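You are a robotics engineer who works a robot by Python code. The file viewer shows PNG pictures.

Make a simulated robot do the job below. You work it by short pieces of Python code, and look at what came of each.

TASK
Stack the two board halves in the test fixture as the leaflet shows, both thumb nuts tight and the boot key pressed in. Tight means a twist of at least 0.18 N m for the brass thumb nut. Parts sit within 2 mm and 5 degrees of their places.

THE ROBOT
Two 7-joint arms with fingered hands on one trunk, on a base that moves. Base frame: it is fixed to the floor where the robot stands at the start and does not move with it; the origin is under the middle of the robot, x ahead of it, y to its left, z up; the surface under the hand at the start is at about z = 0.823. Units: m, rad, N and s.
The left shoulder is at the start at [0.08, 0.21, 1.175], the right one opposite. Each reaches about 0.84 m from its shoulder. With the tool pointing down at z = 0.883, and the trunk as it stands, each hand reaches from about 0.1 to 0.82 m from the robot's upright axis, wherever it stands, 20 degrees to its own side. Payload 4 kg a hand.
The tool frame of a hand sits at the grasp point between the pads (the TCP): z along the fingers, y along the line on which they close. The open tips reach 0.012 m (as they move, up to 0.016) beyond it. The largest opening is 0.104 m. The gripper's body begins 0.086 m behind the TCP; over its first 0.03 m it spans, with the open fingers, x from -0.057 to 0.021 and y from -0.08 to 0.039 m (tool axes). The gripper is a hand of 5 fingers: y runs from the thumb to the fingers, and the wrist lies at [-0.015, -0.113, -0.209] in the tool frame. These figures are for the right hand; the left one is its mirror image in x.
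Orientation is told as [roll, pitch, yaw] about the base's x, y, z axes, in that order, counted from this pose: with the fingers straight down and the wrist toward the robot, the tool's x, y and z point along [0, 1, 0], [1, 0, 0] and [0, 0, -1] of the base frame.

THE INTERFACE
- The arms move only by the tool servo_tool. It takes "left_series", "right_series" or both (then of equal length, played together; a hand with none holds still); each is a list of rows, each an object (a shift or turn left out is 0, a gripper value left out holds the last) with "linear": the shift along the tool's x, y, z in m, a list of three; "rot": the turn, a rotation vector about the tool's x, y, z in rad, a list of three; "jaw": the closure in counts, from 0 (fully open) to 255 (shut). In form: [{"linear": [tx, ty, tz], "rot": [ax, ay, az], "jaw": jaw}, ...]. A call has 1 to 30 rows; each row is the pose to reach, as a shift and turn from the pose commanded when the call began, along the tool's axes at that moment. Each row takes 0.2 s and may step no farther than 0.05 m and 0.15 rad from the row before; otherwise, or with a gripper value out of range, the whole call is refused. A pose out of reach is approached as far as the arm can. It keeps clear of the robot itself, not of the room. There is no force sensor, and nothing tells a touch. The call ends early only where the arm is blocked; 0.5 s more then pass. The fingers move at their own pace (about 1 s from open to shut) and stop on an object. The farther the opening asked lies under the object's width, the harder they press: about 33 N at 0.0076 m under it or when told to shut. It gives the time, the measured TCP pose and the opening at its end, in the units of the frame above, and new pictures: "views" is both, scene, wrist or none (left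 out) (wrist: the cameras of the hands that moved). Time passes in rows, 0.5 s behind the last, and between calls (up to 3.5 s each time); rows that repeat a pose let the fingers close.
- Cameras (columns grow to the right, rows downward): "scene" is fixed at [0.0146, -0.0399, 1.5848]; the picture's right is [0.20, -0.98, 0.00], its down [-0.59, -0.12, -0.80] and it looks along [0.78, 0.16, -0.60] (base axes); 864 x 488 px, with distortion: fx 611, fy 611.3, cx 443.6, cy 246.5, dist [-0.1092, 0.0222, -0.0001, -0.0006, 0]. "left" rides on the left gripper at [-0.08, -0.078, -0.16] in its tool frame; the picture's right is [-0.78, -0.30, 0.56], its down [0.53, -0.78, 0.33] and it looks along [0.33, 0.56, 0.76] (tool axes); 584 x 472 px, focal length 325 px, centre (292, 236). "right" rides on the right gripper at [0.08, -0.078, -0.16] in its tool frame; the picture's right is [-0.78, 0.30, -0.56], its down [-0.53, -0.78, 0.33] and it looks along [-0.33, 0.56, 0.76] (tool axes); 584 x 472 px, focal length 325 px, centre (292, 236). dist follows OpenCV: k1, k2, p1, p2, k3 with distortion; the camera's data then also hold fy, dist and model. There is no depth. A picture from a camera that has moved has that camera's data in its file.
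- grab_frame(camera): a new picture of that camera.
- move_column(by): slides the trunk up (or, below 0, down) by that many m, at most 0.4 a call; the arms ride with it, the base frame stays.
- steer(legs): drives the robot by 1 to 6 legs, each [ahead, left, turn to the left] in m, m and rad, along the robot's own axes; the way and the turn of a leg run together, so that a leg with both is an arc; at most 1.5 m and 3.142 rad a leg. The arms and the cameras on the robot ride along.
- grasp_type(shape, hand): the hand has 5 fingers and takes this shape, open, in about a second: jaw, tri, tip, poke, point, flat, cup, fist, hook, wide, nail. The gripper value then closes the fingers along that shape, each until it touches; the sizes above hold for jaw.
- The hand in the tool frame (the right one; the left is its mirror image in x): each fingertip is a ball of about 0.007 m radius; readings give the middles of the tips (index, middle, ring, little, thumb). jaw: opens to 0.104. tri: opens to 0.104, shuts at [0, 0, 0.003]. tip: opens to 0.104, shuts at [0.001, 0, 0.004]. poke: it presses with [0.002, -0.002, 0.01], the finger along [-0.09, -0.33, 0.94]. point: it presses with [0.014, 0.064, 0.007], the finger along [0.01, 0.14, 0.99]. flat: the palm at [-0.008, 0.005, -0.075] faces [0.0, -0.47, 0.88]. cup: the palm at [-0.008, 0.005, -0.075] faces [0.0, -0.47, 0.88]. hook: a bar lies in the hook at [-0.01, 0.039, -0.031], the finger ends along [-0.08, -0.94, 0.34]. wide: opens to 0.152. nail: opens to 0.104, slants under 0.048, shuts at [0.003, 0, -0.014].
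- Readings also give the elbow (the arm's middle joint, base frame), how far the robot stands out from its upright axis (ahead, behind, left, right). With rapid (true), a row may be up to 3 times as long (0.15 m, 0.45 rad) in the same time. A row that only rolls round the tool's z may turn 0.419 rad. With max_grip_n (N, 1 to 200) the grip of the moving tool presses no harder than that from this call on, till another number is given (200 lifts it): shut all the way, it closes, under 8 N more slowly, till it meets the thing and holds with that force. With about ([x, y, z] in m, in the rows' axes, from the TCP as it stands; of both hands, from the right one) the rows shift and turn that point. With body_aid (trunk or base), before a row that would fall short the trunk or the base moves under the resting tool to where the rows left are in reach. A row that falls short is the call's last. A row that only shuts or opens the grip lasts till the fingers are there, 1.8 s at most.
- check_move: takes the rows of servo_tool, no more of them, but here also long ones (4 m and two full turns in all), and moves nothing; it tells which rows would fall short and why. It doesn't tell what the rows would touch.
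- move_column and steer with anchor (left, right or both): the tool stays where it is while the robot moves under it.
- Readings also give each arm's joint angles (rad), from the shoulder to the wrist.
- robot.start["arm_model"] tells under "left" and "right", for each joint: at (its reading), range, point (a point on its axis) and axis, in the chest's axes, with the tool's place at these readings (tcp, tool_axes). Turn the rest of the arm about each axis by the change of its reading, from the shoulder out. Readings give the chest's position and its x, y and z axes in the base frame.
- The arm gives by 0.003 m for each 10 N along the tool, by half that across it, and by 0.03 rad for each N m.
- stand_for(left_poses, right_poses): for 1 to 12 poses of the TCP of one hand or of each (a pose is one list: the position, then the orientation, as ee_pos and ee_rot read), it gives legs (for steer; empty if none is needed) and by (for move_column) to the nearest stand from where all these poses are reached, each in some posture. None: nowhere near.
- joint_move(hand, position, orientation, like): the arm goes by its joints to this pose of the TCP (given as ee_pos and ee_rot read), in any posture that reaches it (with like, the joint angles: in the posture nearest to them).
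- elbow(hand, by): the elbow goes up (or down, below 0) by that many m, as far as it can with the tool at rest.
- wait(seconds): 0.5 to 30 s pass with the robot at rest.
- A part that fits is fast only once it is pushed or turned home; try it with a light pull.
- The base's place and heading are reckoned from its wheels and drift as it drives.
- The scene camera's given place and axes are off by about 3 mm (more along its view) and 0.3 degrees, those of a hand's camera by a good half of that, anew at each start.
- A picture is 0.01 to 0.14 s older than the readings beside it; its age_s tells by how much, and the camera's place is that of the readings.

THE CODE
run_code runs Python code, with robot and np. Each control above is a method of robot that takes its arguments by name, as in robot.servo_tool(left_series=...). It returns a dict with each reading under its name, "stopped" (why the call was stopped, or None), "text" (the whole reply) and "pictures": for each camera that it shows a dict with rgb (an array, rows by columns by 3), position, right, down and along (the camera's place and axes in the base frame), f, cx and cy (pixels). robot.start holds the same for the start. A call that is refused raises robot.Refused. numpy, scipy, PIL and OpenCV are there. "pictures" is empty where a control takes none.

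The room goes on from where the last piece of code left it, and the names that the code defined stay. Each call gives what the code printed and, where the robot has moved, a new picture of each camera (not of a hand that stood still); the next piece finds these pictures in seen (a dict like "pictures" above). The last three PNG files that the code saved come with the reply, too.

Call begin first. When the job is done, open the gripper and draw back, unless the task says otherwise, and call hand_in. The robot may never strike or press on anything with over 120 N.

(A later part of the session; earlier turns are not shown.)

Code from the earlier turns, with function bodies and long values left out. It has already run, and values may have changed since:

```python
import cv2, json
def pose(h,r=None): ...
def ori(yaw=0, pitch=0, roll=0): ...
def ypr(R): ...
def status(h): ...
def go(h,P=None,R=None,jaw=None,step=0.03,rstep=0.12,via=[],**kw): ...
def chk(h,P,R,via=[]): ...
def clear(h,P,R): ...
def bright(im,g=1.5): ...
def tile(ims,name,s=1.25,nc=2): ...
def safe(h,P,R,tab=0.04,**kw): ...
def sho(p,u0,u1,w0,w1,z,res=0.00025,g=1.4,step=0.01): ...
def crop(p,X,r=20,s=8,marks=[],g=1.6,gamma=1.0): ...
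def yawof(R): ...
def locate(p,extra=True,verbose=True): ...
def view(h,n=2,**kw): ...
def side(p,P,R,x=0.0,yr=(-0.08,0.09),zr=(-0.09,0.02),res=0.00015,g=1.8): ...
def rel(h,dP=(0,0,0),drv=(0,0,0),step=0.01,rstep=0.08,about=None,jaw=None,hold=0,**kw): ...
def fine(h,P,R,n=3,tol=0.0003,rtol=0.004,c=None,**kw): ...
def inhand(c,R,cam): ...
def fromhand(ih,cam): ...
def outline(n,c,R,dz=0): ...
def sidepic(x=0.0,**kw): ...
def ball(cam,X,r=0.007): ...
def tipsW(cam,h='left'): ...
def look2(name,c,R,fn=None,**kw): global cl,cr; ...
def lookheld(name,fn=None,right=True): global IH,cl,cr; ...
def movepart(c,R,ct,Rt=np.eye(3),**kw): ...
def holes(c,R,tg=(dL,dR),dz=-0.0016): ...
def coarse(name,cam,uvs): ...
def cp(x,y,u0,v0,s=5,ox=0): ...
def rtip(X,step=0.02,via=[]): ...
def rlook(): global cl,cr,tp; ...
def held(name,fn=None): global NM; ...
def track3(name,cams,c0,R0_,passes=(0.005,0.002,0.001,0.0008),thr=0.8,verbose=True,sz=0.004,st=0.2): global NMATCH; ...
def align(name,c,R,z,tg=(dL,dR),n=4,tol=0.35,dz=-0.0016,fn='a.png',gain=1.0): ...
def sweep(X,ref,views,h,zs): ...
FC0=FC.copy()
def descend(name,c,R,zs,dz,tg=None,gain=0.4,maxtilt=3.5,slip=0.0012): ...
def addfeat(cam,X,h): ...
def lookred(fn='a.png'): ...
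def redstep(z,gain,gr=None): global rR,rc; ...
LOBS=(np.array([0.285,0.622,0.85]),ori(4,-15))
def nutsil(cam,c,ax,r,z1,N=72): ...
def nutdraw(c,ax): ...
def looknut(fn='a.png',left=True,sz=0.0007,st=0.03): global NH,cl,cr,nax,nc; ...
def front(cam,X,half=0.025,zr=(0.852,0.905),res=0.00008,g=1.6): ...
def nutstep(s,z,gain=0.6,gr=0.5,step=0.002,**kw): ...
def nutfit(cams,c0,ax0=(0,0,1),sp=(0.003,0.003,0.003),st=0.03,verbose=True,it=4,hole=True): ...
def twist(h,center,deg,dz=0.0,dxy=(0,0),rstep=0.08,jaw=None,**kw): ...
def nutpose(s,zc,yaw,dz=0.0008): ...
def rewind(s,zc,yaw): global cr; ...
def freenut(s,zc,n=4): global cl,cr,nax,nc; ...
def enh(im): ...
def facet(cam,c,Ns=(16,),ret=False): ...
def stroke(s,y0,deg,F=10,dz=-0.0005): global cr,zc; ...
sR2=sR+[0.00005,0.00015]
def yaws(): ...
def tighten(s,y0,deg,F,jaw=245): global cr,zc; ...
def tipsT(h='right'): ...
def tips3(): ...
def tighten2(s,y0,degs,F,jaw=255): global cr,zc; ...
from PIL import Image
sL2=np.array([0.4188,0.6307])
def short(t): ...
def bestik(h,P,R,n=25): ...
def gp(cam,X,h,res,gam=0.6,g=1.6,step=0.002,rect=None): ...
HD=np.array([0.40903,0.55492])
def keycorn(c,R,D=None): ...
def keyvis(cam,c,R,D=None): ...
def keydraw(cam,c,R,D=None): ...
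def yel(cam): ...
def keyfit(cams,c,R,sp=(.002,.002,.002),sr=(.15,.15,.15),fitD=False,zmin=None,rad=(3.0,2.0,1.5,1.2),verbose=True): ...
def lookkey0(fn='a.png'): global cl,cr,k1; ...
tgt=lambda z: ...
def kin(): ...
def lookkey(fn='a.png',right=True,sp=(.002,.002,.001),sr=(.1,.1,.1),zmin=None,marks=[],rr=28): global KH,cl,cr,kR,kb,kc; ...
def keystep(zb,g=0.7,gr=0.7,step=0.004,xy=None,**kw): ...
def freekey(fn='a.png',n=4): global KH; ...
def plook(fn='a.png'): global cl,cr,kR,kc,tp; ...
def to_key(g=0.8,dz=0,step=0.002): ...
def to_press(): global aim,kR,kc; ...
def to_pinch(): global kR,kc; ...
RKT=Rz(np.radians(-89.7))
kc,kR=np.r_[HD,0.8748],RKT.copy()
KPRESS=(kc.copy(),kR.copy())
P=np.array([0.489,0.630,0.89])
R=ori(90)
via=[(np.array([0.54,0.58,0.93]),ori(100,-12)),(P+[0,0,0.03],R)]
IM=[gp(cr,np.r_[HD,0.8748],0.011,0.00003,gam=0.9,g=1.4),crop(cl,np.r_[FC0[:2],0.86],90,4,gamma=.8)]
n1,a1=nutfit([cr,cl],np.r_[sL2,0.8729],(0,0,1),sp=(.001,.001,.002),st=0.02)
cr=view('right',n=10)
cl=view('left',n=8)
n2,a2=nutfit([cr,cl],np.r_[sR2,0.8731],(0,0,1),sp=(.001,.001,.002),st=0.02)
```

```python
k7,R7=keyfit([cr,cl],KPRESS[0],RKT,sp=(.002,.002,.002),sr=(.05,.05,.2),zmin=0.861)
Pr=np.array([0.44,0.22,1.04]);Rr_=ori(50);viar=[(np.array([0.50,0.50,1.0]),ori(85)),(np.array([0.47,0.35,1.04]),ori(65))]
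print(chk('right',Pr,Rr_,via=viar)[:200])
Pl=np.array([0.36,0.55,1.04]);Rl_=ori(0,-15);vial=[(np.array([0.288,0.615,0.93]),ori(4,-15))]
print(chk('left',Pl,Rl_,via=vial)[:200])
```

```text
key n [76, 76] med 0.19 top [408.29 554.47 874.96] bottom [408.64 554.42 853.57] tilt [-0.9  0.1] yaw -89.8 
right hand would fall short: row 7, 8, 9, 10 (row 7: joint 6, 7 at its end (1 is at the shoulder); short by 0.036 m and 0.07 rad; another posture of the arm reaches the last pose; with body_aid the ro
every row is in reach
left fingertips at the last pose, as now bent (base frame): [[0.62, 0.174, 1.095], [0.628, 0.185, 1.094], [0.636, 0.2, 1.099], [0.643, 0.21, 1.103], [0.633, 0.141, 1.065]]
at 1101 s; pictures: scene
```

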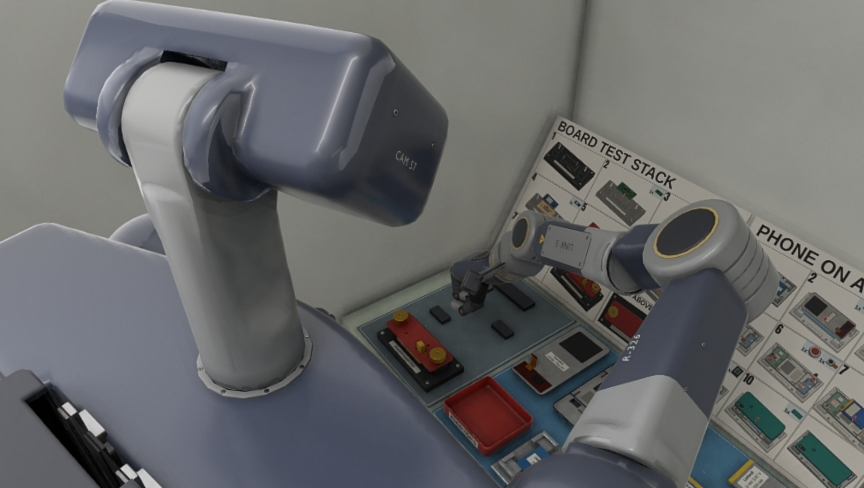

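```python
cands=[(np.array([0.50,0.36,1.02]),ori(95,-10)),(np.array([0.50,0.36,1.02]),ori(100,-25)),(np.array([0.52,0.42,1.02]),ori(100,-20)),(np.array([0.52,0.45,1.0]),ori(100,-10))]
for Pc,Rc in cands:
    print(Pc,ypr(Rc),clear('right',Pc,Rc),chk('right',Pc,Rc,via=[(np.array([0.50,0.53,0.96]),ori(95,-3))])[:140])
```

```text
[0.5  0.36 1.02] [ 95. -10.   0.] {'leaf': 0.199, 'wall': 0.302, 'table': 0.172} every row is in reach
right fingertips at the last pose, as now bent (base frame): [[0.601, -0.08, 1.078], [0.613, -0.091, 1.077], [0.623, -
[0.5  0.36 1.02] [100. -25.   0.] {'leaf': 0.189, 'wall': 0.301, 'table': 0.156} every row is in reach
right fingertips at the last pose, as now bent (base frame): [[0.594, -0.093, 1.072], [0.607, -0.103, 1.071], [0.617, 
[0.52 0.42 1.02] [100. -20.  -0.] {'leaf': 0.172, 'wall': 0.24, 'table': 0.161} every row is in reach
right fingertips at the last pose, as now bent (base frame): [[0.652, -0.058, 1.074], [0.664, -0.068, 1.073], [0.675, 
[0.52 0.45 1.  ] [100. -10.   0.] {'leaf': 0.168, 'wall': 0.208, 'table': 0.152} every row is in reach
right fingertips at the last pose, as now bent (base frame): [[0.677, -0.028, 1.058], [0.689, -0.038, 1.057], [0.7, -0
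at 1101 s; pictures: scene
```

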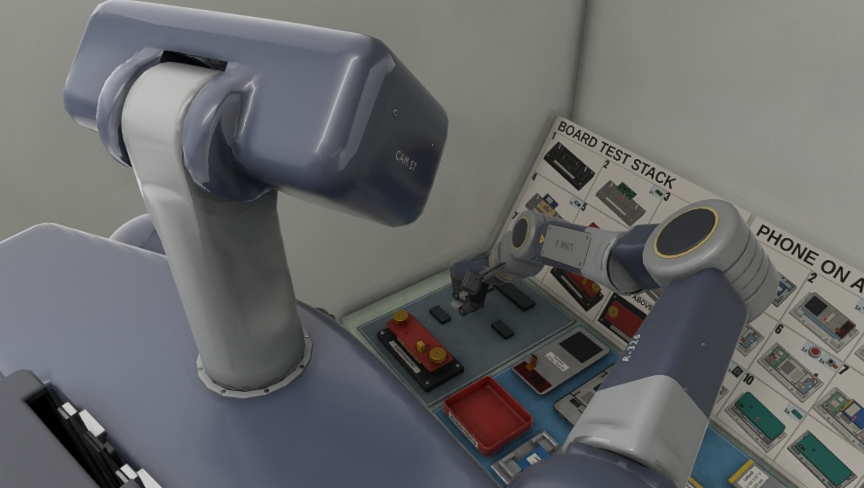

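```python
safe('right',np.array([0.50,0.38,1.02]),ori(100,-22),tab=0.05,via=[(np.array([0.50,0.53,0.96]),ori(95,-3))],step=0.025)
safe('left',Pl,Rl_,tab=0.05,via=vial,step=0.025)
last=robot.grasp_type(shape='jaw',hand='right'); last=robot.grasp_type(shape='jaw',hand='left')
last=robot.wait(seconds=2)
status('left'); status('right')
cr=view('right',n=6); cl=view('left',n=6)
k8,R8=keyfit([cr,cl],k7,RKT,sp=(.002,.002,.002),sr=(.05,.05,.2),zmin=0.861)
s0=robot.start['pictures']['scene']['rgb']; s1=robot.grab_frame(camera='scene')['pictures']['scene']['rgb']
Image.fromarray(np.vstack([cv2.resize(bright(s[200:488,330:864],1.3),None,fx=2,fy=2,interpolation=cv2.INTER_CUBIC) for s in (s0,s1)])).save('a.png')
```

```text
right P [0.5007 0.3807 1.0238] ypr [100.27 -21.83   0.34] gap 0.0 elbow [ 0.454 -0.071  1.244] q [ 0.71  1.79 -1.78  1.64 -0.44  0.61  2.  ] t 1103.7 stopped None
left P [0.3606 0.5529 1.0411] ypr [  0.29 -15.13  -0.4 ] gap 0.0 elbow [0.096 0.652 0.943] q [ 1.08  0.73 -0.69  2.45  0.96 -1.84  0.24] t 1106.7 stopped None
ELBOW near wall
left P [0.3606 0.5529 1.0411] ypr [  0.52 -15.07  -0.52] gap 0.0965 elbow [0.096 0.652 0.943] q [ 1.08  0.73 -0.69  2.45  0.96 -1.84  0.24] t 1110.6 stopped None
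right P [0.501  0.3811 1.0242] ypr [100.27 -21.77   0.23] gap 0.0979 elbow [ 0.454 -0.071  1.244] q [ 0.71  1.79 -1.78  1.64 -0.44  0.62  2.  ] t 1110.6 stopped None
 loc right n 9 med err 0.12 TCPv [ 501.6  381.3 1023.1] [100.24 -21.75   0.3 ] read [ 501.   381.1 1024.2]
 loc left n 8 med err 0.26 TCPv [ 360.8  553.  1041.2] [  0.45 -15.07  -0.48] read [ 360.6  552.9 1041.1]
  key n [39, 47] med 0.23 top [408.19 554.42 875.44] bottom [407.09 554.32 854.06] tilt [2.9 0.3] yaw -88.3
at 1112 s; pictures: scene, right, left, a.png
```

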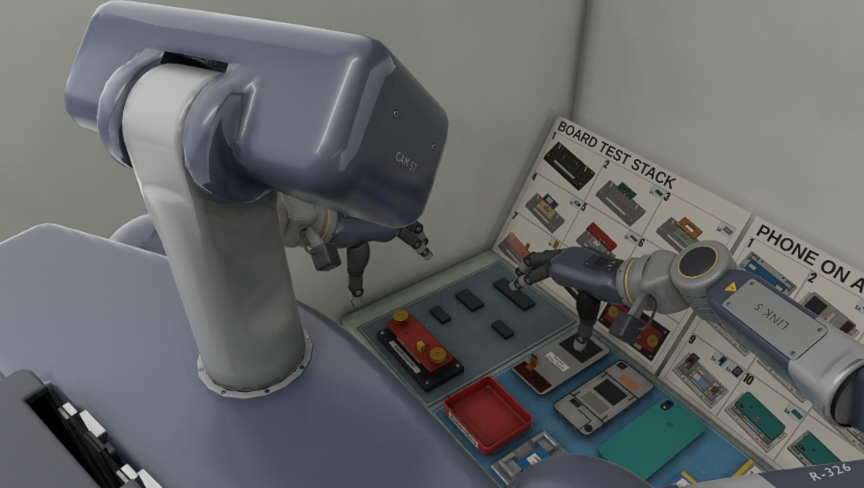

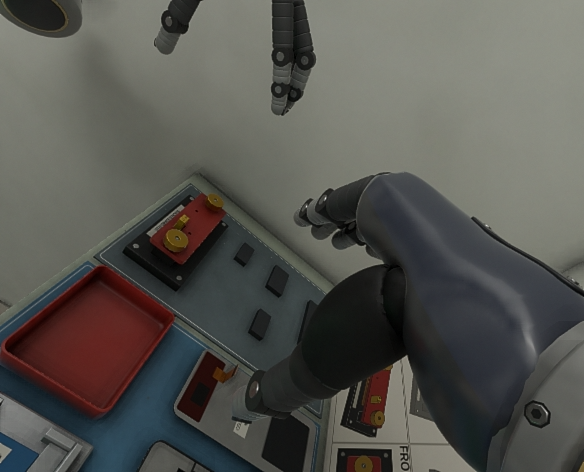

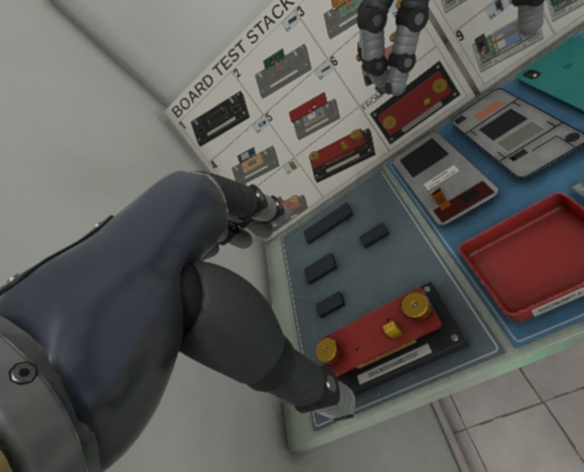

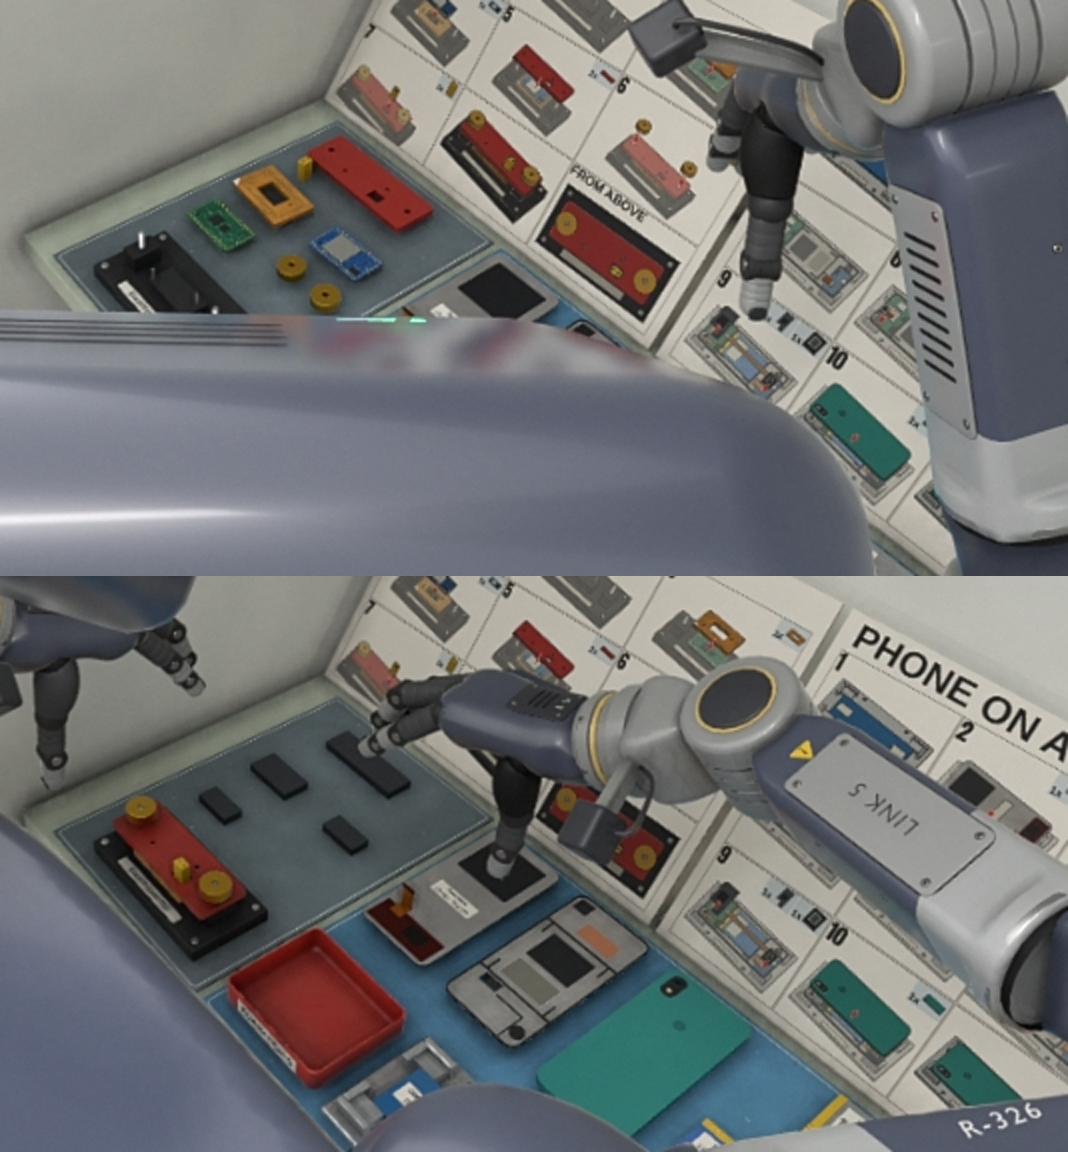

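```python
last=robot.elbow(hand='left',by=-0.03); print(last['stopped']); status('left'); status('right')
cl=view('left',n=6); cr=view('right',n=6)
tile([crop(cl,np.r_[FC0[:2],0.86],85,4,gamma=.8),crop(cr,np.r_[FC0[:2],0.86],68,5,gamma=.8)],'a.png',1,2)
```

```text
None
left P [0.3607 0.5526 1.0409] ypr [  0.34 -15.07  -0.52] gap 0.0965 elbow [0.127 0.621 0.925] q [ 0.89  0.65 -0.48  2.45  0.88 -1.95  0.15] t 1115.0 stopped None
right P [0.5014 0.3808 1.0243] ypr [100.27 -21.77   0.23] gap 0.0979 elbow [ 0.453 -0.076  1.244] q [ 0.71  1.79 -1.78  1.65 -0.44  0.62  2.  ] t 1115.0 stopped None
 loc left n 7 med err 0.26 TCPv [ 360.8  552.8 1040.9] [  0.36 -15.06  -0.48] read [ 360.7  552.6 1040.9]
 loc right n 9 med err 0.12 TCPv [ 501.6  381.1 1023.1] [100.25 -21.76   0.31] read [ 501.4  380.8 1024.3]
at 1116 s; pictures: scene, a.png
```

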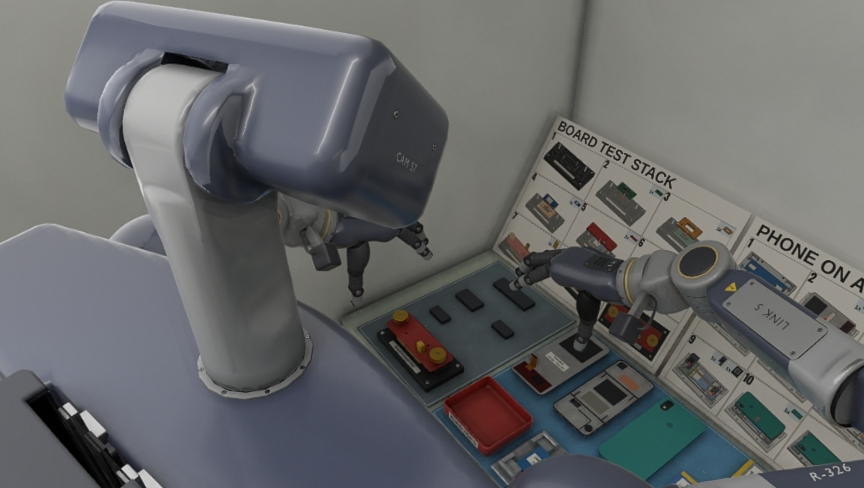

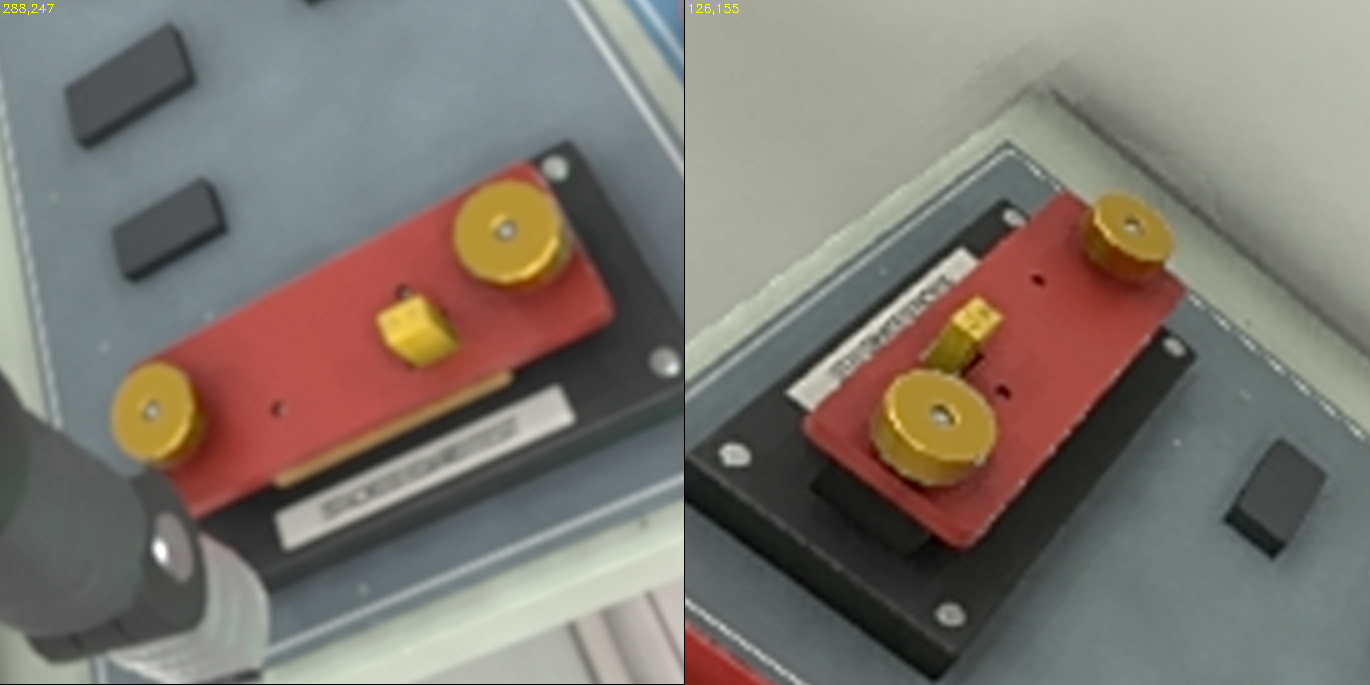

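Request:
hand_in()

```text
Handed in.
```

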